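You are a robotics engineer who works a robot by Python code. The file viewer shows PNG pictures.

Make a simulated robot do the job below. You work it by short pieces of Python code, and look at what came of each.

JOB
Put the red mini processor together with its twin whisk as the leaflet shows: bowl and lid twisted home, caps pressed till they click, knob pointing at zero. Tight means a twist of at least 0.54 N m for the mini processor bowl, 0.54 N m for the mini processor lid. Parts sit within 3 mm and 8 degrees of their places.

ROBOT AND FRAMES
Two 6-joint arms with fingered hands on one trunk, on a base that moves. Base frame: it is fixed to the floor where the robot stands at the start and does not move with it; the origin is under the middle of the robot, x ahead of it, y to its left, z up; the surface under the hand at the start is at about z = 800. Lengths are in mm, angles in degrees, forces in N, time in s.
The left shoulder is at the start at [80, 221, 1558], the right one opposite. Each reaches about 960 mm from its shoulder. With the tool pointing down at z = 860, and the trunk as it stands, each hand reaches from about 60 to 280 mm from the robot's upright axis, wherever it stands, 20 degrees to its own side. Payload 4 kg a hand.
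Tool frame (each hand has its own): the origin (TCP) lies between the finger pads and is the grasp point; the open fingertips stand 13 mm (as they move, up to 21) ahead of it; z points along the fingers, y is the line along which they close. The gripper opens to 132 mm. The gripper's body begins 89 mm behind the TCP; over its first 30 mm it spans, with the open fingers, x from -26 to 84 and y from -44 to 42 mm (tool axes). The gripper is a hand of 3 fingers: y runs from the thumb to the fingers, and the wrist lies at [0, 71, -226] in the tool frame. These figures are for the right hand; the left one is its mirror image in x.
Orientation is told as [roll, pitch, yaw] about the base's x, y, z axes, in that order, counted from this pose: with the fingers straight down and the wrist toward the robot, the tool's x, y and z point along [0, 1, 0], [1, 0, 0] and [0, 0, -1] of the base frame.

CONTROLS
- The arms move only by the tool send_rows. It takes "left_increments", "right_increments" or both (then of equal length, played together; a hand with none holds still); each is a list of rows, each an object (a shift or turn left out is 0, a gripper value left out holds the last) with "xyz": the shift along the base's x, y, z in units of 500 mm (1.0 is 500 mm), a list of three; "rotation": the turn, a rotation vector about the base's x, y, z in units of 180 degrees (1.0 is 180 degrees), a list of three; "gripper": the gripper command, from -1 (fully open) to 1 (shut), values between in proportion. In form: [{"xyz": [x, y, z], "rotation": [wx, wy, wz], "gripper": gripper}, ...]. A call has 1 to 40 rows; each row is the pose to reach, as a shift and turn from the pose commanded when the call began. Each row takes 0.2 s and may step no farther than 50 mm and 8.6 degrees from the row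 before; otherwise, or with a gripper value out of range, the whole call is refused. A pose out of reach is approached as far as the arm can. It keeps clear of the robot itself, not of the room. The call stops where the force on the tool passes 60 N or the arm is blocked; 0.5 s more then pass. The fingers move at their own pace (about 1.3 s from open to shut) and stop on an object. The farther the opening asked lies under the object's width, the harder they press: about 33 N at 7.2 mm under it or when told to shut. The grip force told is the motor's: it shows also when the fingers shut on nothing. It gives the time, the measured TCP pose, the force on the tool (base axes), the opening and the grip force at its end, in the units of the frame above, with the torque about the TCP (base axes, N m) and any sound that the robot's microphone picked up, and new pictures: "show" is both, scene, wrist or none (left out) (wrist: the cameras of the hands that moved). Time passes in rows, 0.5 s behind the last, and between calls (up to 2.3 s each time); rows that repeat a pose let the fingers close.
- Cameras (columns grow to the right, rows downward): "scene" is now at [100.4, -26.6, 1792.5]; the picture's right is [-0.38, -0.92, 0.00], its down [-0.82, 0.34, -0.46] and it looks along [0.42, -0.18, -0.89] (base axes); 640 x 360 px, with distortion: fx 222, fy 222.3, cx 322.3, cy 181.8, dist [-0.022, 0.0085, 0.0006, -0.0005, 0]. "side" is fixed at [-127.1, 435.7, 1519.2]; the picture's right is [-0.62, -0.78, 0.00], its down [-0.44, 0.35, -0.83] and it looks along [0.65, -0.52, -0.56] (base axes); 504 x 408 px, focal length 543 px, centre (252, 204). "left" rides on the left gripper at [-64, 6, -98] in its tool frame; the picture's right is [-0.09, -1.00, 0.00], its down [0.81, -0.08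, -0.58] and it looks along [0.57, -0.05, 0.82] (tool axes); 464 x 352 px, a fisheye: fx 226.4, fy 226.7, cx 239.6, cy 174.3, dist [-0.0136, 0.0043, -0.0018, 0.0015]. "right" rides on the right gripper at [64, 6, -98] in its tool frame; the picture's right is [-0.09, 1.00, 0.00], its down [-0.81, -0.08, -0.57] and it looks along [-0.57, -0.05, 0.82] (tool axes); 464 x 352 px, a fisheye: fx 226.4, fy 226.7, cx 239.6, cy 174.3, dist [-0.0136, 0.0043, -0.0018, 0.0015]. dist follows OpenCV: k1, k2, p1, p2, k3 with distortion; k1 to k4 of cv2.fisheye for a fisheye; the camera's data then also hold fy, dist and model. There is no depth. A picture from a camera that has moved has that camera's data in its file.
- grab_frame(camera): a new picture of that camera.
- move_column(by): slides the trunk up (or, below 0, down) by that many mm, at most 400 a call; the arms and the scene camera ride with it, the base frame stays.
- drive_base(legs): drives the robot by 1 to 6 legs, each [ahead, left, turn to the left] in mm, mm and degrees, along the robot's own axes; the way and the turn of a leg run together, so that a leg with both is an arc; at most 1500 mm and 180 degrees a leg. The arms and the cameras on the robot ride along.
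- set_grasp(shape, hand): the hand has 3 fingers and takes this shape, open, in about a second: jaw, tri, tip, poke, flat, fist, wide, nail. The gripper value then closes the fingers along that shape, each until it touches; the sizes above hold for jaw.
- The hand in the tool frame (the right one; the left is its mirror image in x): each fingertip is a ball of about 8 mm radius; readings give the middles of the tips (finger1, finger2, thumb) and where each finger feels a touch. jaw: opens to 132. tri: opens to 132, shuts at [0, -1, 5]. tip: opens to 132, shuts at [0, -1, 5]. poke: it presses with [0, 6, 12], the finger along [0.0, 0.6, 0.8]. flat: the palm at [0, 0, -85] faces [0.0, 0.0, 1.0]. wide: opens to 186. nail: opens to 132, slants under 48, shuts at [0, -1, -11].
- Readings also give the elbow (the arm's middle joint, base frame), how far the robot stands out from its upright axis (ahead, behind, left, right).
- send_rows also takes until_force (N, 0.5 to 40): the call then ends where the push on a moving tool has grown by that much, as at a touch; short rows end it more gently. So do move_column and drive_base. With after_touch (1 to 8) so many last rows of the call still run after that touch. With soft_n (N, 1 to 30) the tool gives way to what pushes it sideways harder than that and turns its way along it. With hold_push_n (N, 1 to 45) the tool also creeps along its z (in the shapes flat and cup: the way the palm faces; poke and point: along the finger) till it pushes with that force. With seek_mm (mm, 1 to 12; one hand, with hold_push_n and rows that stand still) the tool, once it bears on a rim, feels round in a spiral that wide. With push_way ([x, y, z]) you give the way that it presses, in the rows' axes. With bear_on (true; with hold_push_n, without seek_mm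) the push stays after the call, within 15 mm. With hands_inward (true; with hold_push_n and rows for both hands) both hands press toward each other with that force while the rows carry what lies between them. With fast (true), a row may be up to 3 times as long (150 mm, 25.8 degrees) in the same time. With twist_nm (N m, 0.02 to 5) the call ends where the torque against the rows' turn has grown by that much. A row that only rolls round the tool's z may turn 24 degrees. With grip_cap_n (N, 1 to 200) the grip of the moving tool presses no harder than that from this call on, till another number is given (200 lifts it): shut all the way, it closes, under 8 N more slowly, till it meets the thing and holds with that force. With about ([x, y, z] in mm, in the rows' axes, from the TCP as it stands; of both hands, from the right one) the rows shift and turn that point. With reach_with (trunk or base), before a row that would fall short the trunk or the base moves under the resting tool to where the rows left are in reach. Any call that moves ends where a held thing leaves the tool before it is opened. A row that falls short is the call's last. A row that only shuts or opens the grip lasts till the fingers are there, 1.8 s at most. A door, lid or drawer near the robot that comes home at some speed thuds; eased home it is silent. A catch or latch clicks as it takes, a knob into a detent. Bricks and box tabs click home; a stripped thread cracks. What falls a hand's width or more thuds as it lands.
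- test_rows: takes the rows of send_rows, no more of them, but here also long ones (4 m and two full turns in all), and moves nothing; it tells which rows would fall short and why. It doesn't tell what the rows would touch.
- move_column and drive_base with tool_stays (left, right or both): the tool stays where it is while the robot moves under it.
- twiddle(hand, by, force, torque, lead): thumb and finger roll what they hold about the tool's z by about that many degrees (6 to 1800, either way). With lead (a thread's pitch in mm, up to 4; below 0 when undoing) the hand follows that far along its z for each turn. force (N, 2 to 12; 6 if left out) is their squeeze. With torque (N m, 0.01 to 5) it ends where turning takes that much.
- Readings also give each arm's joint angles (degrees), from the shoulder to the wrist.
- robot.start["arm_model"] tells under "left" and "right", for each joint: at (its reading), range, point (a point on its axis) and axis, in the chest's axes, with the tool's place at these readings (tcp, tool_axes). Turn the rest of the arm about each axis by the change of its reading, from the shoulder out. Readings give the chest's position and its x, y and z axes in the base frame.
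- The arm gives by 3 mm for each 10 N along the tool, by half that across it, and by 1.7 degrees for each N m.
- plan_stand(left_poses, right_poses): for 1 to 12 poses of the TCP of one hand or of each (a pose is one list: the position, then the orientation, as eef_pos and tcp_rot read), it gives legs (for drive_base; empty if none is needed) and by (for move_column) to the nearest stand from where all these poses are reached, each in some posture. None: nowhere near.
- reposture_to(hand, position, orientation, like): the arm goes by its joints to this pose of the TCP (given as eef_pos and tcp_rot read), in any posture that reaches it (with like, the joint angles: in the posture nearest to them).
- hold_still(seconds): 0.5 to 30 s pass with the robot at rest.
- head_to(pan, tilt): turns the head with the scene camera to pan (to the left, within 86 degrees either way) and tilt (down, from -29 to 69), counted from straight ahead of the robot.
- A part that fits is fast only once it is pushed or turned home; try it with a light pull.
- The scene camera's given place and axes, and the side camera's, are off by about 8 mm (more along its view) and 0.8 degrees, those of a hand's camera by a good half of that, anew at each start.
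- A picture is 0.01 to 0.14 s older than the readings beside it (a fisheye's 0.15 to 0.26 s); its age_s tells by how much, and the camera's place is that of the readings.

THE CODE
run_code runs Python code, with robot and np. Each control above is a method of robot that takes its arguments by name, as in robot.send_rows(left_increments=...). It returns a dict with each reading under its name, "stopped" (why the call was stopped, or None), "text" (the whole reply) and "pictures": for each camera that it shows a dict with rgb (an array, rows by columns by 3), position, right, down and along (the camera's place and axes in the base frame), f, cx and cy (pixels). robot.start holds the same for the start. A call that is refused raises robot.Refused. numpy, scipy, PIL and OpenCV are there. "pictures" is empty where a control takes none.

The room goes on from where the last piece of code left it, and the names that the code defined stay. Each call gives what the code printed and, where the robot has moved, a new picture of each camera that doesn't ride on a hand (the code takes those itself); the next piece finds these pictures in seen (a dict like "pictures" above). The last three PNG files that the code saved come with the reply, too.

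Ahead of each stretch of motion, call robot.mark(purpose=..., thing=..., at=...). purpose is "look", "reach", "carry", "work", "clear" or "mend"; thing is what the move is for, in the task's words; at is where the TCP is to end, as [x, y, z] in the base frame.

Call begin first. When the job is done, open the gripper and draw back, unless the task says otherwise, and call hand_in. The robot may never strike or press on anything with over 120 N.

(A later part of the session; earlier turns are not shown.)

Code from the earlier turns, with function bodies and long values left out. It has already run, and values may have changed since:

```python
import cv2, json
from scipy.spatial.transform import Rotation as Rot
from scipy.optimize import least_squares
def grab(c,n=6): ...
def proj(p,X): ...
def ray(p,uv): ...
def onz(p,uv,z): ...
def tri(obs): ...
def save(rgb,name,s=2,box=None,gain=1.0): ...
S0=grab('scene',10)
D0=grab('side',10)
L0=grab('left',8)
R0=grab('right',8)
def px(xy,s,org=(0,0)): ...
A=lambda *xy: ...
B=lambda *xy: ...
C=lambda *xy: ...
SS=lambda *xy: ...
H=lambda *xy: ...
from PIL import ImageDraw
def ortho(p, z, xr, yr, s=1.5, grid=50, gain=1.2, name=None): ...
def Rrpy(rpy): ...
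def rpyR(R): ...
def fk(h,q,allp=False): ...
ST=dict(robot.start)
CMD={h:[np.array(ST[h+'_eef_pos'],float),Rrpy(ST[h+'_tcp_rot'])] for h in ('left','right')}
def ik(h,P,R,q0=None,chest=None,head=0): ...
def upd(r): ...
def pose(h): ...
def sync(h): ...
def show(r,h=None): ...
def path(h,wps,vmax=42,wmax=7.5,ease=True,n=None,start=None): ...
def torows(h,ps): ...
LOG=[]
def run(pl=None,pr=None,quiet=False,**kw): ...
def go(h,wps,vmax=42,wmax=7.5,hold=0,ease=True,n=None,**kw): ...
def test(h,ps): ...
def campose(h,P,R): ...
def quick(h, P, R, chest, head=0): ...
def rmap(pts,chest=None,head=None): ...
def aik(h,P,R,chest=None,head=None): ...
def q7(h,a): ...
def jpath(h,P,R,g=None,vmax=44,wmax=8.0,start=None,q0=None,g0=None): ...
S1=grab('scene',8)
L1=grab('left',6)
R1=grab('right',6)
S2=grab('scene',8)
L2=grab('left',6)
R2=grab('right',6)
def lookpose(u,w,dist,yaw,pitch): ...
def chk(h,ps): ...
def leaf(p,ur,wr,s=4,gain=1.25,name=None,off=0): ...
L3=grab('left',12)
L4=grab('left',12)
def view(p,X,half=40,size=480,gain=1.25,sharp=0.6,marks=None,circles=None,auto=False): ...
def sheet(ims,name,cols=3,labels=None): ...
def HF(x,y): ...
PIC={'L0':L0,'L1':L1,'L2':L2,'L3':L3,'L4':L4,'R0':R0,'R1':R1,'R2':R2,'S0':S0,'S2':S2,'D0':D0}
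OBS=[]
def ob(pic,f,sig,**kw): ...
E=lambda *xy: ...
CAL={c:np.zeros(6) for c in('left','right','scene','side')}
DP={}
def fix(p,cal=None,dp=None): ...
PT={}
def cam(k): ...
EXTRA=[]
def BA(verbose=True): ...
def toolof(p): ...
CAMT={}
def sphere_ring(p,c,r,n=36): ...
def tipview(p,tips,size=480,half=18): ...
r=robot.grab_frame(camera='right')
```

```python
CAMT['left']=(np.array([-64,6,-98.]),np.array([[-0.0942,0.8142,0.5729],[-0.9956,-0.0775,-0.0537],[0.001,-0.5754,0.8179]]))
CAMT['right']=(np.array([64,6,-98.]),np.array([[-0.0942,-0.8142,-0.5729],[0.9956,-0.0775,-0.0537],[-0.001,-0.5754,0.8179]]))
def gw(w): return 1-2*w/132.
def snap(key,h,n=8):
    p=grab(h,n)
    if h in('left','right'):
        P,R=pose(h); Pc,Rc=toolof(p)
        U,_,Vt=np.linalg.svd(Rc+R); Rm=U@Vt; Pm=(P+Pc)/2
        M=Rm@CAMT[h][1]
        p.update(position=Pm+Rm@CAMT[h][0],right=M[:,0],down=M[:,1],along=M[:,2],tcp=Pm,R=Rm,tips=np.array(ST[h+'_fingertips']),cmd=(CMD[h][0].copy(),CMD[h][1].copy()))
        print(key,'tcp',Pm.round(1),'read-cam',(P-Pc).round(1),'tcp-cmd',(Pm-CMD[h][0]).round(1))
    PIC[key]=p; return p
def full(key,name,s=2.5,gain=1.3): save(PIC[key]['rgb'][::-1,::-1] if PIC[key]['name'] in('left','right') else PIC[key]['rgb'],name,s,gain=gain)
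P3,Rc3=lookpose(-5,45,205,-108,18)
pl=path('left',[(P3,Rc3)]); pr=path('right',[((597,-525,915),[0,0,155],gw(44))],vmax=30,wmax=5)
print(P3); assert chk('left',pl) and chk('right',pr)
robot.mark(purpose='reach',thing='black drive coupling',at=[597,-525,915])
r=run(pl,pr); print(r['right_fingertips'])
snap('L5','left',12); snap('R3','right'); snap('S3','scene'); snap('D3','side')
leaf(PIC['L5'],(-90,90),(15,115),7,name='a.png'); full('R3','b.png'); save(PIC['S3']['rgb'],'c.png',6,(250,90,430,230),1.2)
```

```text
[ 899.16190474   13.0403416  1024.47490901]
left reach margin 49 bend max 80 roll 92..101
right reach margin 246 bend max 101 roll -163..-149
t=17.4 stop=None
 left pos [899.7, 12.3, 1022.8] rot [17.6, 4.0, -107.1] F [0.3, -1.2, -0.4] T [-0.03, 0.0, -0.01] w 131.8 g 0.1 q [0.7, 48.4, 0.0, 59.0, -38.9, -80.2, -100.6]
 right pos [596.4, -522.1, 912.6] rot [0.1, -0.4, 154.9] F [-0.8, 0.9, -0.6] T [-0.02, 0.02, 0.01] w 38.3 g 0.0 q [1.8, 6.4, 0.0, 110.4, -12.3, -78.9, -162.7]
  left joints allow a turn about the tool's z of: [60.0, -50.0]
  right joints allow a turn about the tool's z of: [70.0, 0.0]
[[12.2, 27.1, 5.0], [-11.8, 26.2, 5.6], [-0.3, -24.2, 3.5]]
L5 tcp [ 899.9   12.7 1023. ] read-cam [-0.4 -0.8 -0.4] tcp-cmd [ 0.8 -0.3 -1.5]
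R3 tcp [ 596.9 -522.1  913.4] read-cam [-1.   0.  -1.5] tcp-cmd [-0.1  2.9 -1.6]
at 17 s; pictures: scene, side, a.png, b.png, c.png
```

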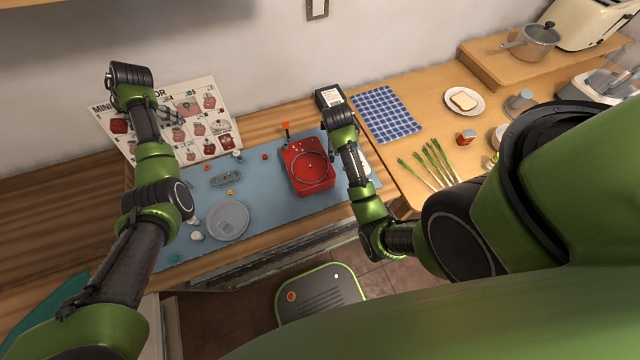

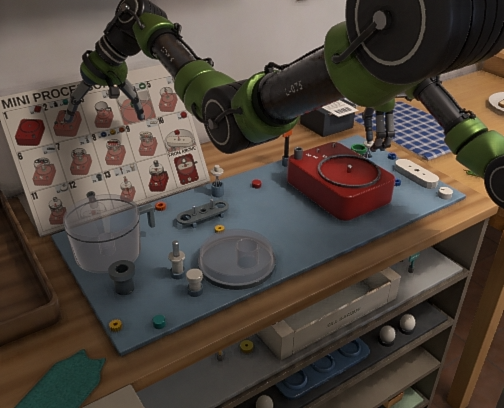

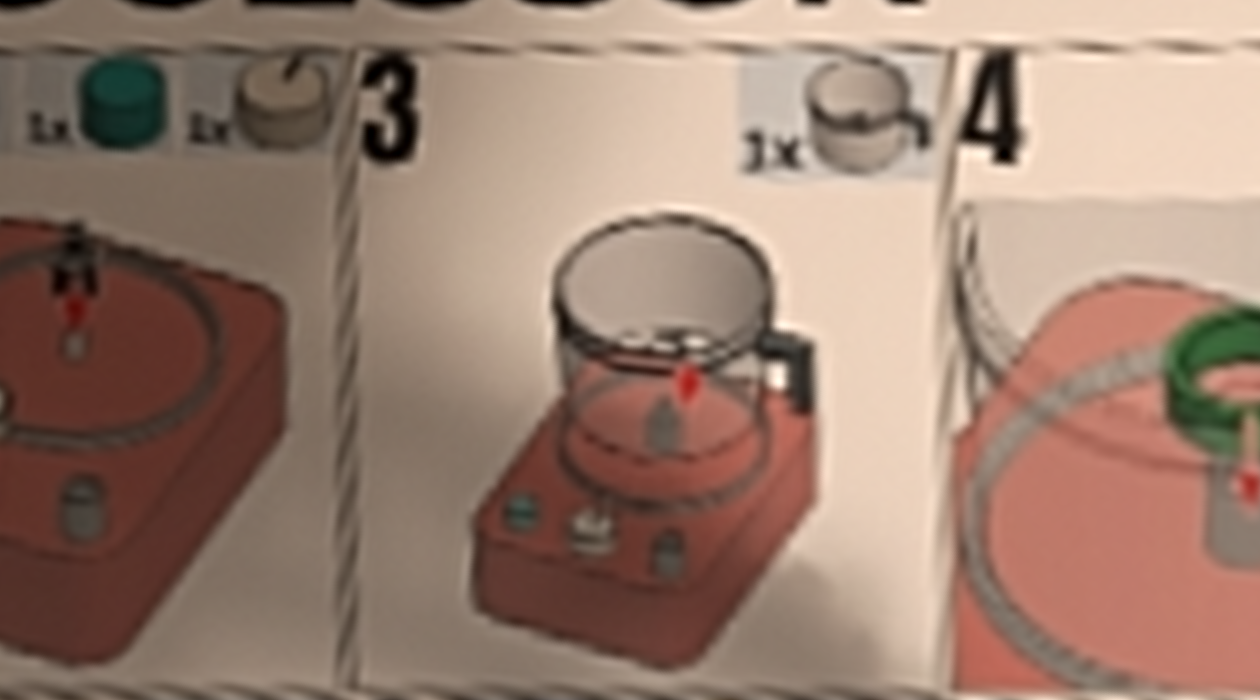

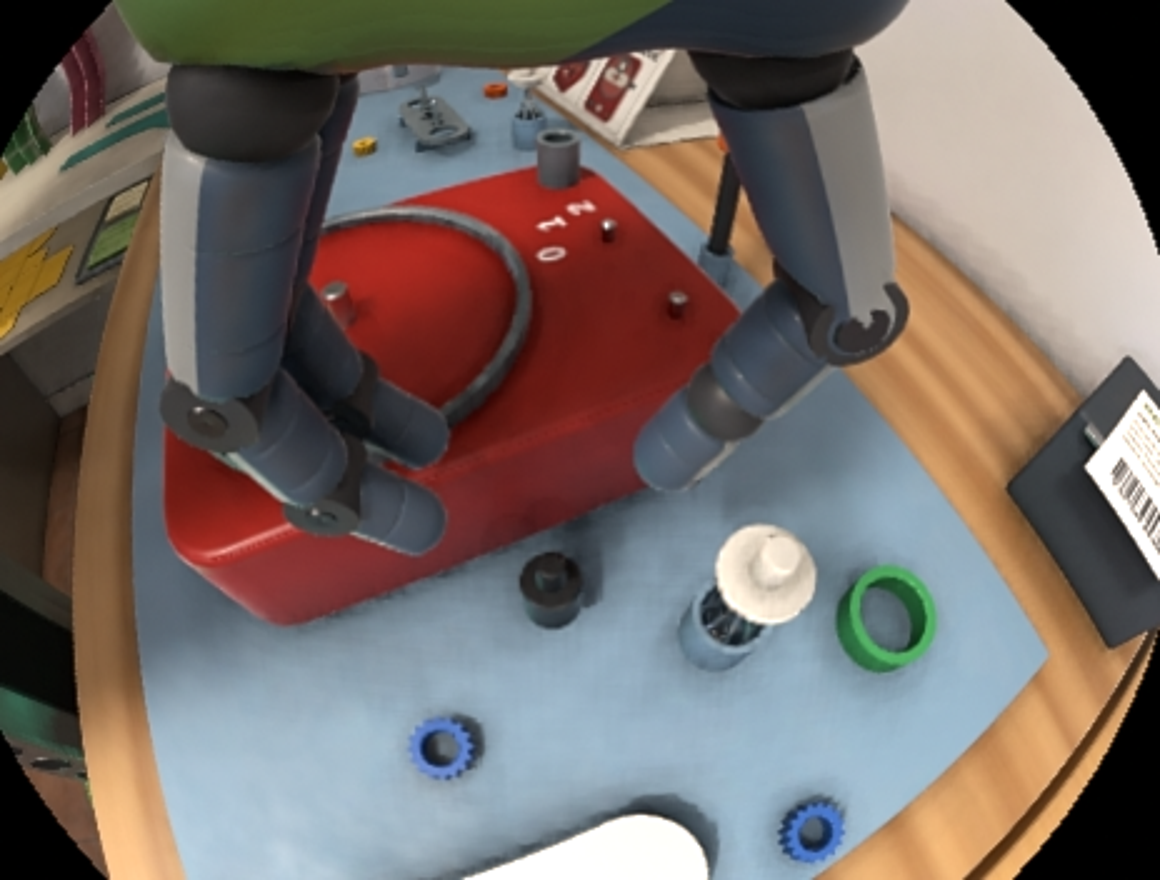

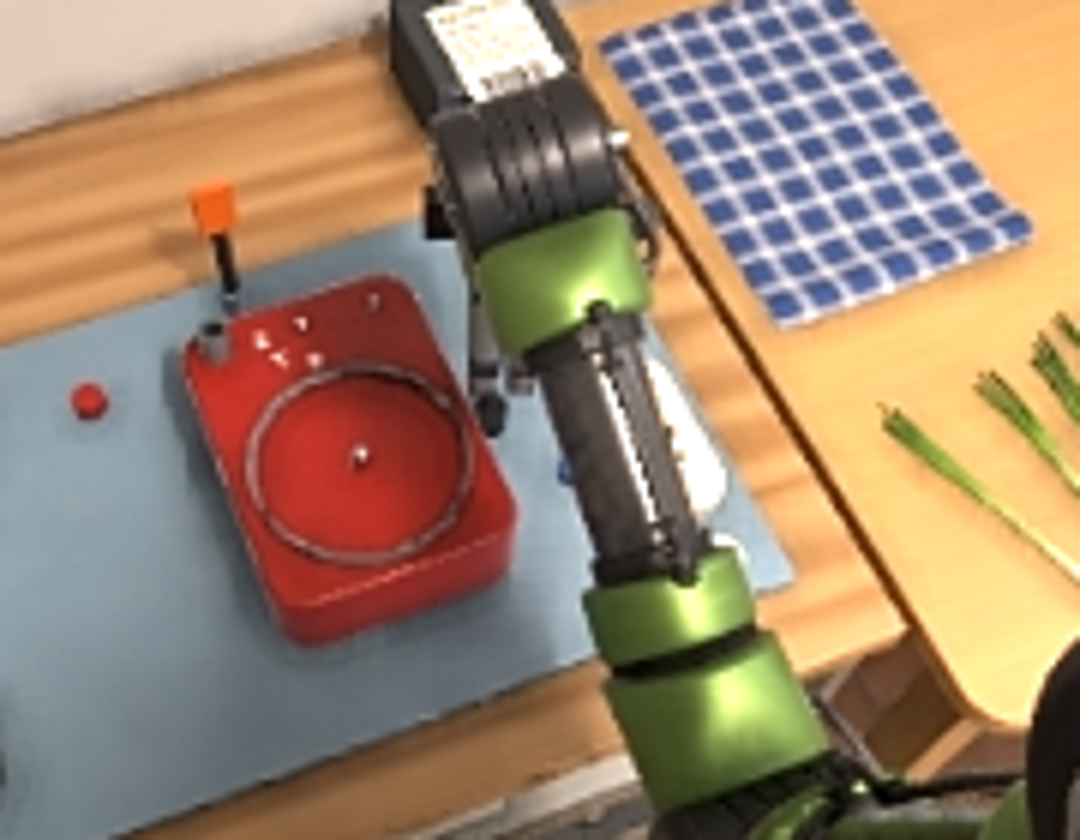

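```python
ob('R3',HF,.6,pin=(335,289),tpin=(678,297),kpin=(608,224),sock=(557,136),blueA=(441,748),blueB=(812,834),green=(888,615),beat2=(780,551),y2=(365,143),org=(495,87),matBR=(1047,655),coup=(551,568))
ob('R2',HF,.8,coup=(599,445))
ob('R1',H,1.0,coup=(277,201),matBR=(139,277))
ob('S0',A,.6,matBR=(1160,308)); ob('D0',C,.6,matBR=(612,174))
BA()
def intool(key,uv,x):
    p=PIC[key]; q=fix(p); P,R=toolof(p); o=R.T@(q['position']-P); d=R.T@ray(q,uv); return o+d*(x-o[0])/d[0]
for n,uv,x in[('PIP',(208,416),23),('DIP',(323,516),21),('tip',(410,522),12),('MCP',(250,105),12),('tPIP',(860,326),11),('tDIP',(722,402),0),('ttip',(668,460),0)]:
    print(n,intool('R3',HF(*uv),x).round(1))
q=cam('R3')
print('wall bottom',onz(q,np.array([HF(300,623),HF(500,548),HF(640,490)]),804).round(1))
print('wall top',onz(q,np.array([HF(230,558),HF(500,452),HF(660,385)]),873).round(1))
sheet([view(q,PT[k],h,480,auto=True) for k,h in[('coup',25),('pin',15),('kpin',15),('tpin',15),('beat2',30),('blueA',18)]],'a.png')
```

```text
cost 39.6 n 124
left [-2.2   1.95  0.75 -0.06  0.24  0.05] [1.3  1.69 1.84 0.22 0.18 0.17]
right [-4.46 -3.04 -4.62 -0.09  0.45 -0.49] [1.02 1.58 1.87 0.13 0.16 0.14]
scene [ 0.85  2.49 18.87 -0.87  0.13  0.14] [4.   4.54 2.94 0.26 0.22 0.18]
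side [-2.11  2.64  3.19 -0.49  0.6  -0.58] [3.74 4.27 3.24 0.21 0.18 0.17]
beat1 [ 770.7 -182.2  879.3] [1.9 1.2 2.8]
beat2 [ 643.2 -564.1  883.3] [1.2 1.  2.6]
blueA [ 536.3 -553.3  814.9] [0.9 1.1 3. ]
blueB [ 627.5 -649.3  815.7] [1.3 1.4 3.1]
carC [ 709.  -100.1  825. ] [2.9 2.  4. ]
coup [ 597.2 -522.6  845.2] [1.  1.2 3.3]
covC [ 528.2 -620.9  827. ] [1.2 1.4 2.7]
covF [ 550.9 -622.5  826.3] [1.4 1.5 3.1]
covN [ 506.3 -619.   826.5] [1.3 1.5 3. ]
cpL [715.8 -80.7 838.9] [3.5 2.3 4.5]
cpR [ 708.7 -123.9  842. ] [1.4 1.  2.8]
green [ 702.4 -602.2  821.5] [1.6 1.2 3. ]
inner [521.6  46.  848.9] [0.8 0.8 2.5]
knob [ 431.3 -604.2  822.8] [1.2 1.4 2.9]
kpin [ 682.3 -420.5  883.6] [0.8 1.  2.3]
matBR [ 776.6 -680.2  804.9] [3.2 2.3 4. ]
matFL [474.9 224.  804.3] [1.2 1.1 2.8]
org [797.8 -43.3 814.4] [1.4 1.  2.6]
pin [ 571.2 -411.7  892. ] [0.7 0.9 2.3]
pusher [606.7 146.8 856.6] [0.8 0.8 2.5]
red [ 740.  -277.   815.7] [2.  1.7 3.1]
sock [ 690.8 -363.3  900.5] [0.7 1.  2.3]
spindle [580.8  47.1 886.8] [0.7 0.8 2.5]
teal [490.4 141.1 818.7] [1.1 1.  2.7]
tpin [ 677.8 -472.4  884.1] [0.9 1.  2.4]
y1 [528.7 204.7 814.9] [1.1 1.  2.7]
y2 [644.8 -98.3 814.7] [1.  1.  2.5]
PIP [ 23.   47.8 -46.3]
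DIP [ 21.   41.9 -12.8]
tip [12.  30.3  8. ]
MCP [ 12.   29.9 -83.5]
tPIP [ 11.  -52.1 -43.9]
tDIP [  0.  -37.5 -11.7]
ttip [  0.  -29.    8.9]
wall bottom [[ 501.9 -481.5  804. ]
 [ 591.  -489.9  804. ]
 [ 655.3 -495.6  804. ]]
wall top [[ 507.1 -486.   873. ]
 [ 597.  -493.   873. ]
 [ 654.4 -495.5  873. ]]
at 17 s; pictures: a.png
```

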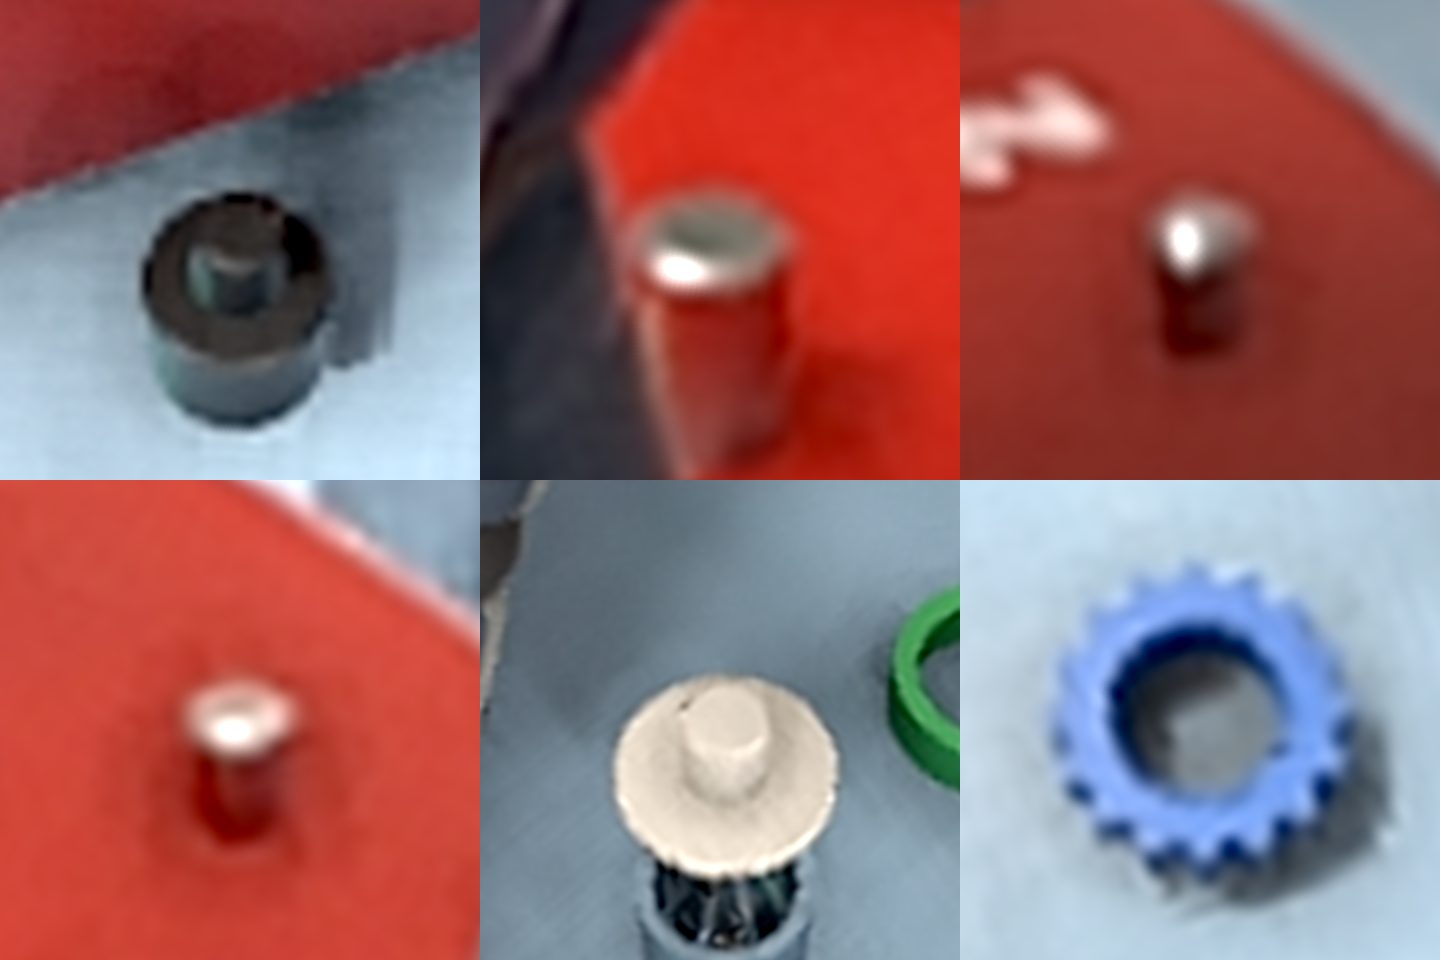

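```python
def yr(h,P,chest=None,tilt=None):
    ok=[]
    for y in range(0,360):
        R=Rrpy([0,0,y])
        if tilt is not None: R=R@Rot.from_euler('xy',tilt,degrees=True).as_matrix()
        q,m=aik(h,P,R,chest)
        ok.append(None if q is None or m<5 or q[4]>113.5 or abs(q[5])>170.5 else ('+' if q[5]<0 else '-'))
    s='';i=0
    while i<360:
        if ok[i]:
            j=i
            while j<359 and ok[j+1]==ok[i]: j+=1
            s+=' %s%d..%d'%(ok[i],i,j); i=j
        i+=1
    return s
T={'knob':(431,-604,820),'kpin':(682,-420,890),'kpinH':(682,-420,930),'coup':(597,-522,828),'coupH':(597,-522,930),'pin':(571,-412,900),'tpin':(678,-472,886),'teal':(490,141,817),'bowl':(720,118,890),'bowlP':(571,-412,960),'gear':(571,-412,980),'gearL':(575,-369,980),'gearR':(567,-455,980),'lidP':(571,-412,1020),'top':(531,-408,1090),'org':(798,-43,817),'red':(740,-277,817),'beat1':(771,-182,880),'spat':(760,-412,890),'sock':(691,-363,960),'green':(702,-602,820),'cover':(528,-621,825),'car':(709,-100,828),'lid':(550,-60,830)}
for k,P in T.items(): print('%6s'%k,'L',yr('left',P),'   R',yr('right',P))
ortho(cam('R2'),822.5,(406,456),(-630,-580),14,10,1.0,'a.png')
```

```text
knob L  +44..107 -121..185    R  +53..146 -160..254
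  kpin L  +51..134 -150..232    R  +76..175 -192..291
 kpinH L  +39..133 -150..244    R  +85..174 -193..282
  coup L  +72..123 -137..188    R  +62..164 -179..281
 coupH L  +36..122 -139..225    R  +84..162 -181..259
   pin L  +27..127 -144..244    R  +95..176 -194..276
  tpin L  +74..131 -145..202    R  +70..169 -187..285
  teal L  +103..198 -213..307    R  +220..233 -245..258
  bowl L  +82..185 -202..305    R 
 bowlP L  +40..126 -145..231    R  +107..175 -196..264
  gear L  +44..125 -146..227    R  +111..174 -196..260
 gearL L  +52..128 -149..226    R  +115..180 -201..266
 gearR L  +35..122 -142..229    R  +106..169 -190..253
  lidP L  +51..124 -146..219    R  +120..173 -197..250
   top L  +69..120 -146..196    R  +159..171 -202..213
   org L  +95..170 -184..259    R 
   red L  +73..148 -162..238    R  +115..189 -203..277
 beat1 L  +53..156 -172..276    R  +147..196 -210..259
  spat L  +108..139 -153..184    R  +70..176 -192..297
  sock L  +32..137 -155..260    R  +94..179 -199..284
 green L     R  +45..158 -173..285
 cover L     R  +51..149 -165..263
   car L  +43..163 -179..299    R  +162..205 -218..260
   lid L  +72..165 -181..274    R  -0..9 +77..215 -231..359
at 17 s; pictures: a.png
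```

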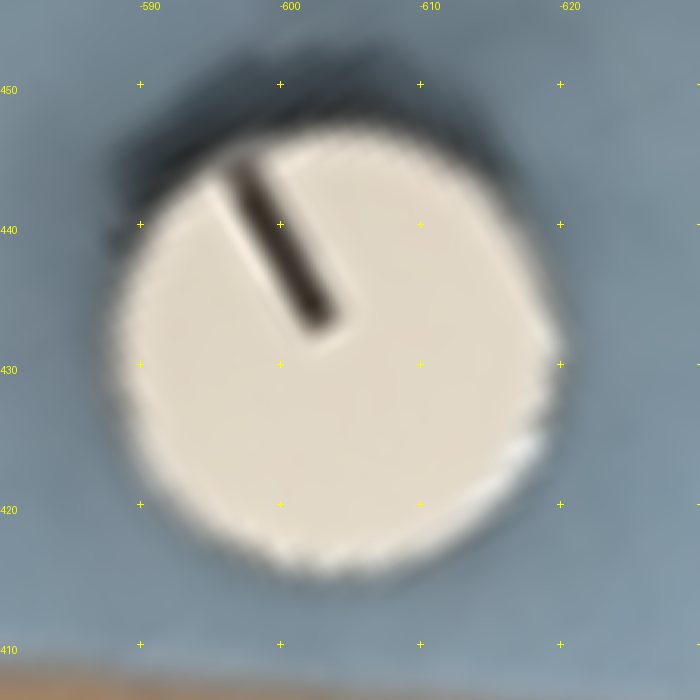

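```python
pl=path('left',[((760,50,1010),[0,0,-125],gw(100)),((560,120,950),[0,0,-135],gw(50)),((490,141,862),[0,0,-135],gw(42))],vmax=45)
pr=path('right',[((500,-575,900),[0,0,118],gw(54)),((431,-604,862),[0,0,90],gw(54))],vmax=30,wmax=6.5)
assert chk('left',pl) and chk('right',pr)
robot.mark(purpose='reach',thing='white knob (right hand) and teal cap (left hand)',at=[431,-604,862])
r=run(pl,pr); print(r['right_fingertips'],r['left_fingertips'])
snap('L6','left'); snap('R4','right'); snap('S4','scene'); snap('D4','side')
full('L6','a.png'); full('R4','b.png'); full('D4','c.png',3)
```

```text
left reach margin 73 bend max 94 roll 106..156
right reach margin 252 bend max 95 roll -160..-114
t=20.6 stop=None
 left pos [489.4, 139.6, 861.2] rot [-0.1, -0.1, -134.7] F [-0.2, 0.1, -0.3] T [0.02, 0.0, -0.01] w 41.2 g 0.0 q [24.2, -12.2, 0.0, 120.7, -16.7, -72.2, -154.9]
 right pos [430.2, -604.2, 861.7] rot [-0.4, -0.1, 90.1] F [-0.3, 0.2, 0.1] T [0.0, -0.02, 0.02] w 53.9 g 0.1 q [11.3, -10.1, 0.0, 118.9, -38.2, -94.5, -113.5]
  left joints allow a turn about the tool's z of: [10.0, -70.0]
  right joints allow a turn about the tool's z of: [30.0, -50.0]
[[12.1, 35.5, 5.0], [-12.1, 34.9, 4.8], [-0.2, -35.6, 3.6]] [[-12.4, 28.7, 5.2], [12.3, 28.3, 4.8], [-0.4, -30.2, 3.6]]
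L6 tcp [489.8 139.8 861.8] read-cam [-0.8 -0.3 -1.3] tcp-cmd [-0.2 -1.2 -0.2]
R4 tcp [ 430.  -604.6  861.7] read-cam [0.5 0.8 0. ] tcp-cmd [-1.  -0.6 -0.3]
at 21 s; pictures: scene, side, a.png, b.png, c.png
```

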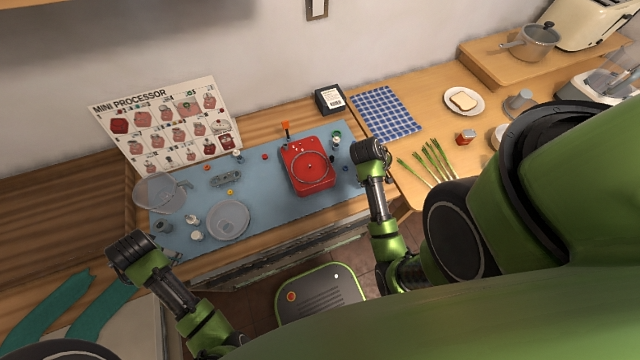

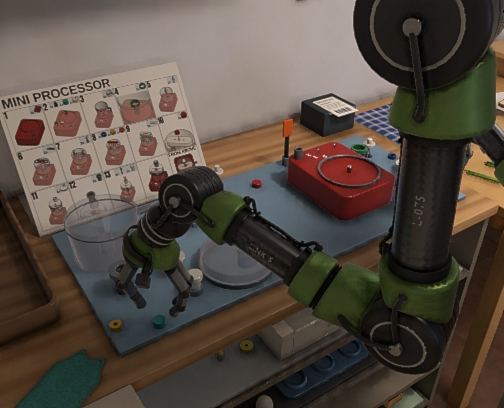

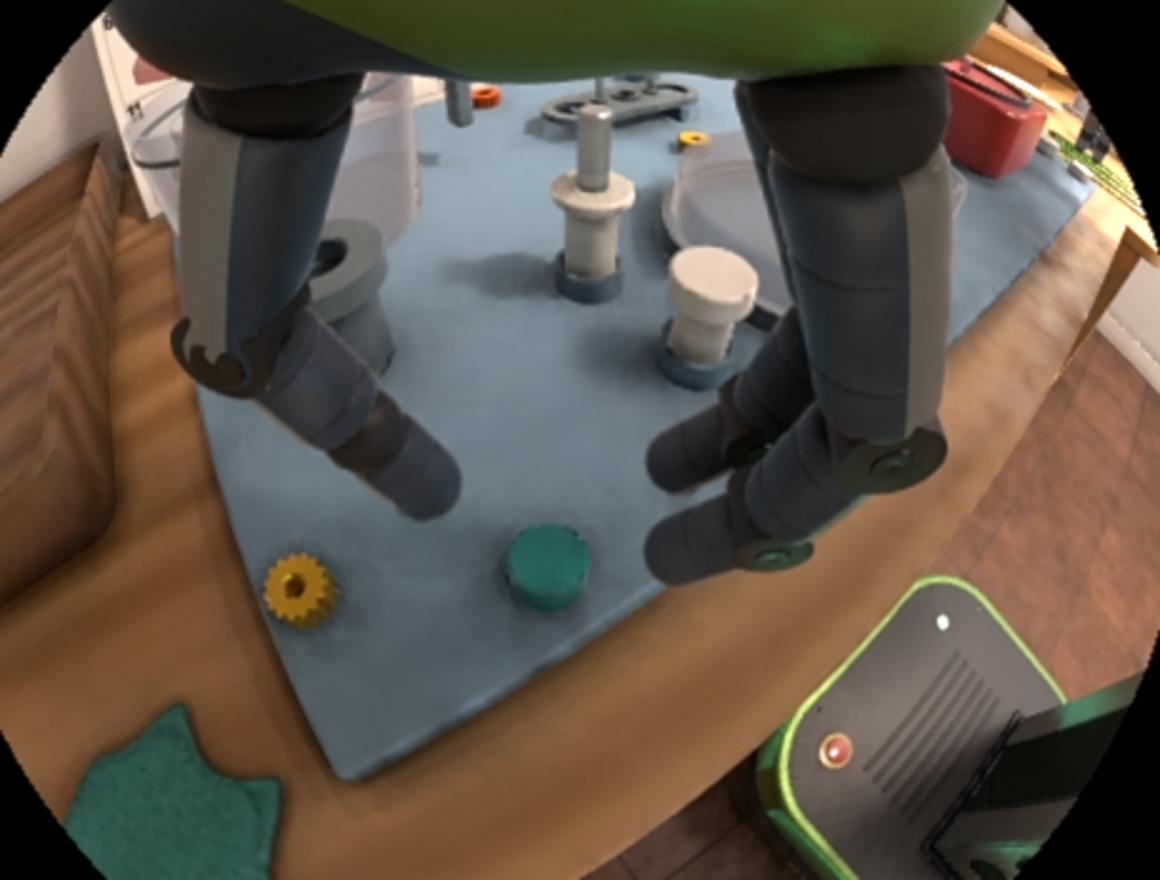

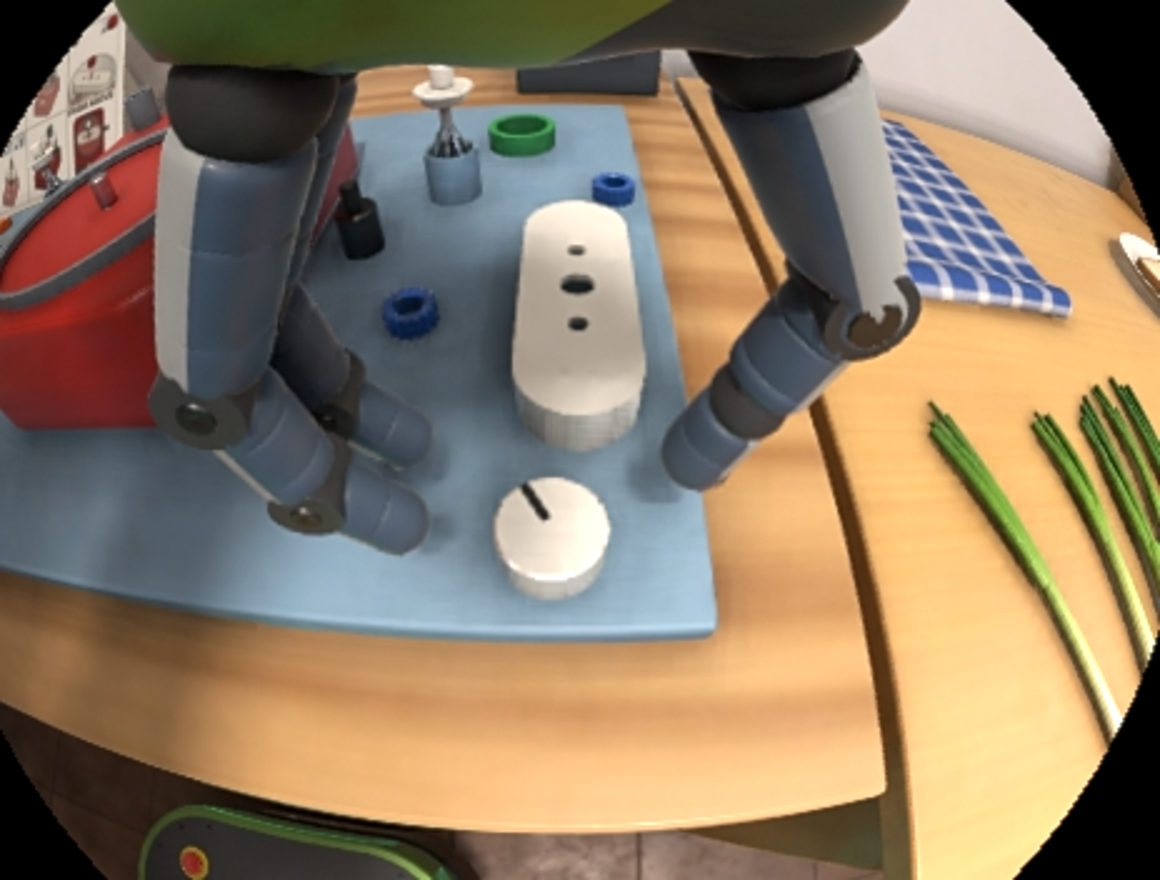

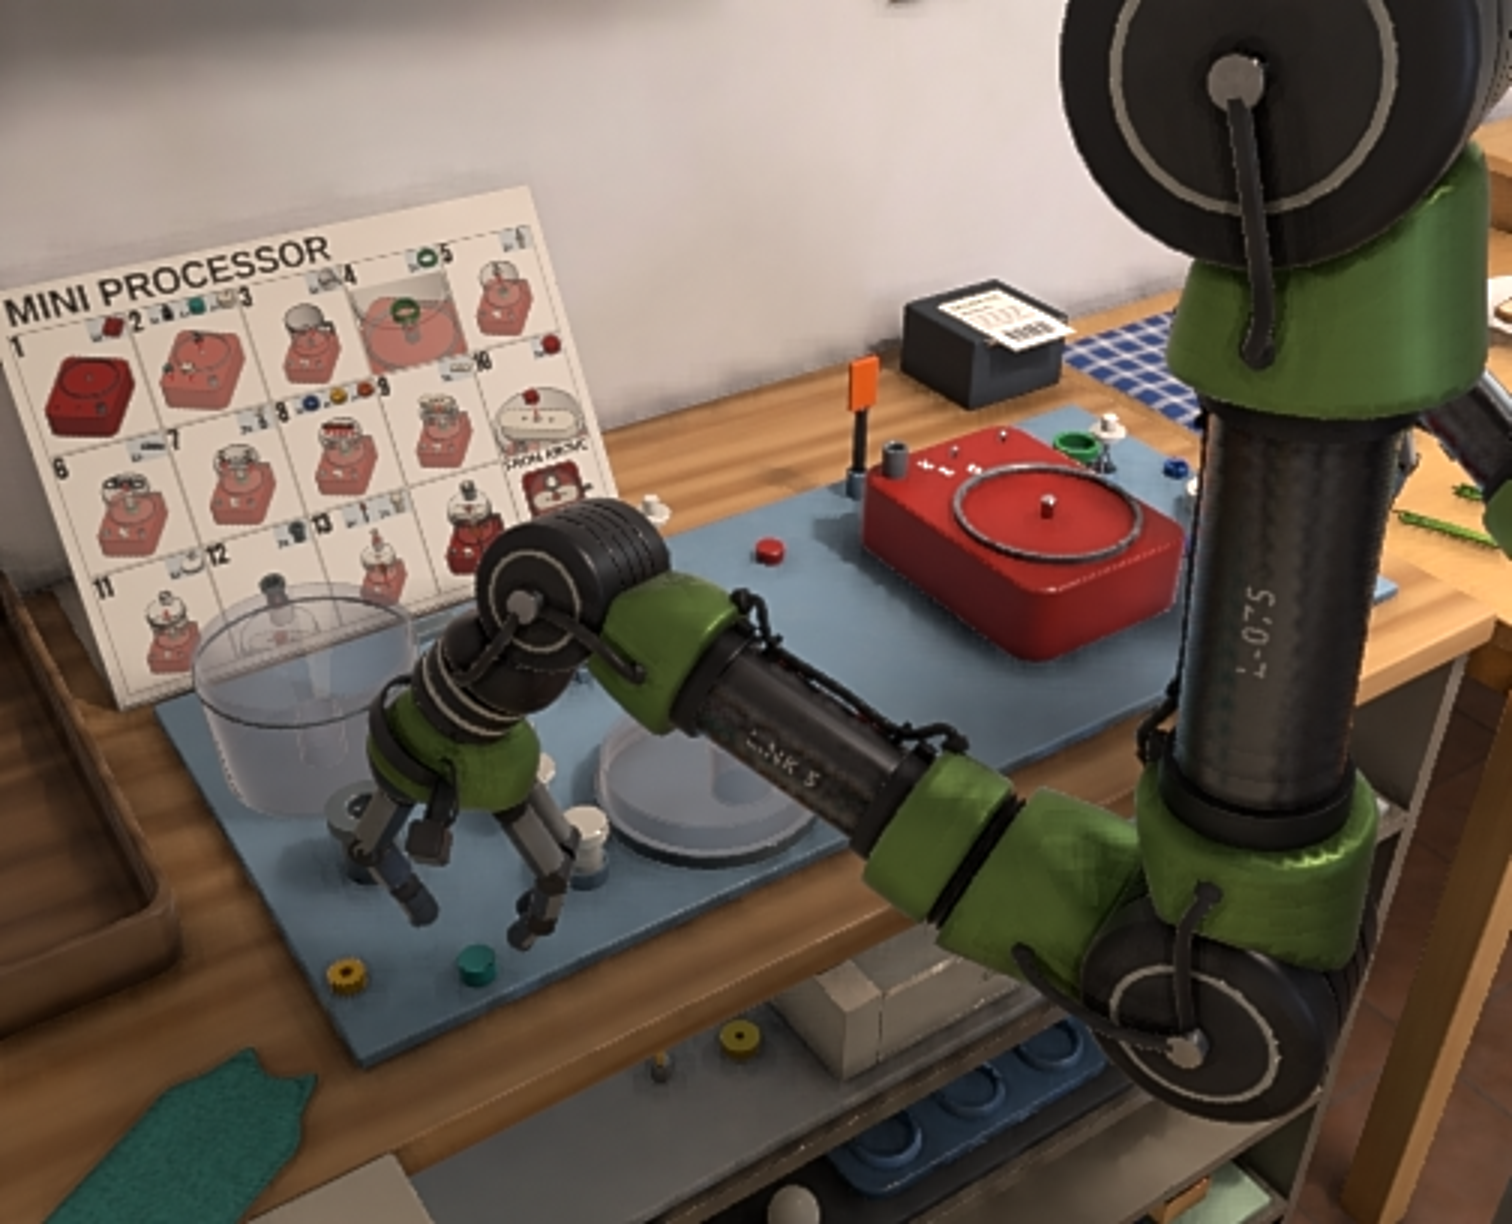

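```python
ob('L6',HF,.6,teal=(547,558),y1=(295,585),inner=(713,273),spindle=(595,108),y2=(693,138),org=(484,92),matFL=(351,773),carC=(627,92))
ob('R4',HF,.6,knob=(552,528),covN=(578,324),covC=(577,284),covF=(577,249),blueA=(410,304),blueB=(613,181),green=(522,124),matBR=(622,105),pin=(98,177),coup=(349,185))
BA(1)
RAD={'knob':16,'teal':11,'y1':3,'y2':3,'org':5.5,'blueA':6,'blueB':6,'green':20,'inner':15.5,'spindle':5,'pusher':11,'covC':5.5,'covF':3,'covN':3,'pin':5,'kpin':3,'tpin':3.3,'sock':9,'coup':5,'beat1':5.5,'beat2':5.5,'red':11,'carC':5.5,'cpL':2.5,'cpR':2.5}
VS={}
def obsheet(items,name,size=245,cols=6):
    ims=[];VS.clear()
    for i,(k,n) in enumerate(items):
        q=cam(k); r=RAD.get(n,3); half=max(r*1.7,np.linalg.norm(PT[n]-q['position'])/q['f']*9)
        ims.append(view(q,PT[n],half,size,auto=True,marks=[PT[n]],circles=[(*PT[n],r)] if n in RAD else None))
        VS[i]=(k,n,q,PT[n].copy(),half,size,cols)
    sheet(ims,name,cols,['%d %s %s'%(i,k,n) for i,(k,n) in enumerate(items)])
def fitc(q,c,r,dr=1.8,arc=None,fixr=False,it=3,sign=0,w=None):
    """edge fit of a horizontal circle. arc=(a0,a1) degrees about the direction away from the camera"""
    c=np.array(c,float); img=q['rgb'].astype(np.float32)
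    for _ in range(it):
        d=c-q['position']; a0=np.arctan2(d[1],d[0])
        an=a0+np.radians(np.arange(*(arc or(-180,180)),4)); t=np.linspace(-dr,dr,41)
        X=np.stack([c[0]+np.cos(an)[:,None]*(r+t),c[1]+np.sin(an)[:,None]*(r+t),np.full((len(an),len(t)),c[2])],-1)
        uv=proj(q,X).astype(np.float32); v=cv2.remap(img,uv[...,0],uv[...,1],cv2.INTER_CUBIC)
        from scipy.ndimage import gaussian_filter
        g=gaussian_filter(v,(1,2.5,0),order=(0,1,0),mode='nearest')
        g=np.linalg.norm(g,axis=-1) if not sign else np.maximum(0,sign*(g@(np.ones(3) if w is None else np.array(w))))
        i=g.argmax(1); m=g.max(1); ok=(i>1)&(i<39); wt=np.sqrt(np.minimum(m/np.percentile(m,70),1))*ok
        e=t[i]; Am=np.stack([np.cos(an),np.sin(an)]+([] if fixr else[np.ones_like(an)]),-1)
        s=least_squares(lambda x:(Am@x-e)*wt,np.zeros(Am.shape[1]),loss='cauchy',f_scale=.3).x
        c[:2]+=s[:2]; r=r+(0 if fixr else s[2])
    return c,r,np.median(np.abs(Am@s-e))
items=[(o[0],o[1]) for o in OBS if o[0] in('R3','R4','R2')]
obsheet(items[:30],'a.png'); items2=items[30:]+[(o[0],o[1]) for o in OBS if o[0] in('L6','L2')]; obsheet(items2[:30],'b.png')
```

```text
cost 51.5 n 142
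left [-2.18  1.78  0.91 -0.02  0.2   0.04] [1.   1.49 1.79 0.16 0.15 0.13]
right [-3.99 -2.75 -5.4  -0.    0.38 -0.55] [0.93 1.45 1.81 0.11 0.14 0.12]
scene [-0.34  3.6  18.54 -0.79  0.22  0.13] [3.98 4.53 2.84 0.26 0.22 0.16]
side [-2.28  5.4   2.28 -0.35  0.62 -0.56] [3.45 3.83 2.98 0.18 0.16 0.14]
at 21 s; pictures: a.png, b.png
```

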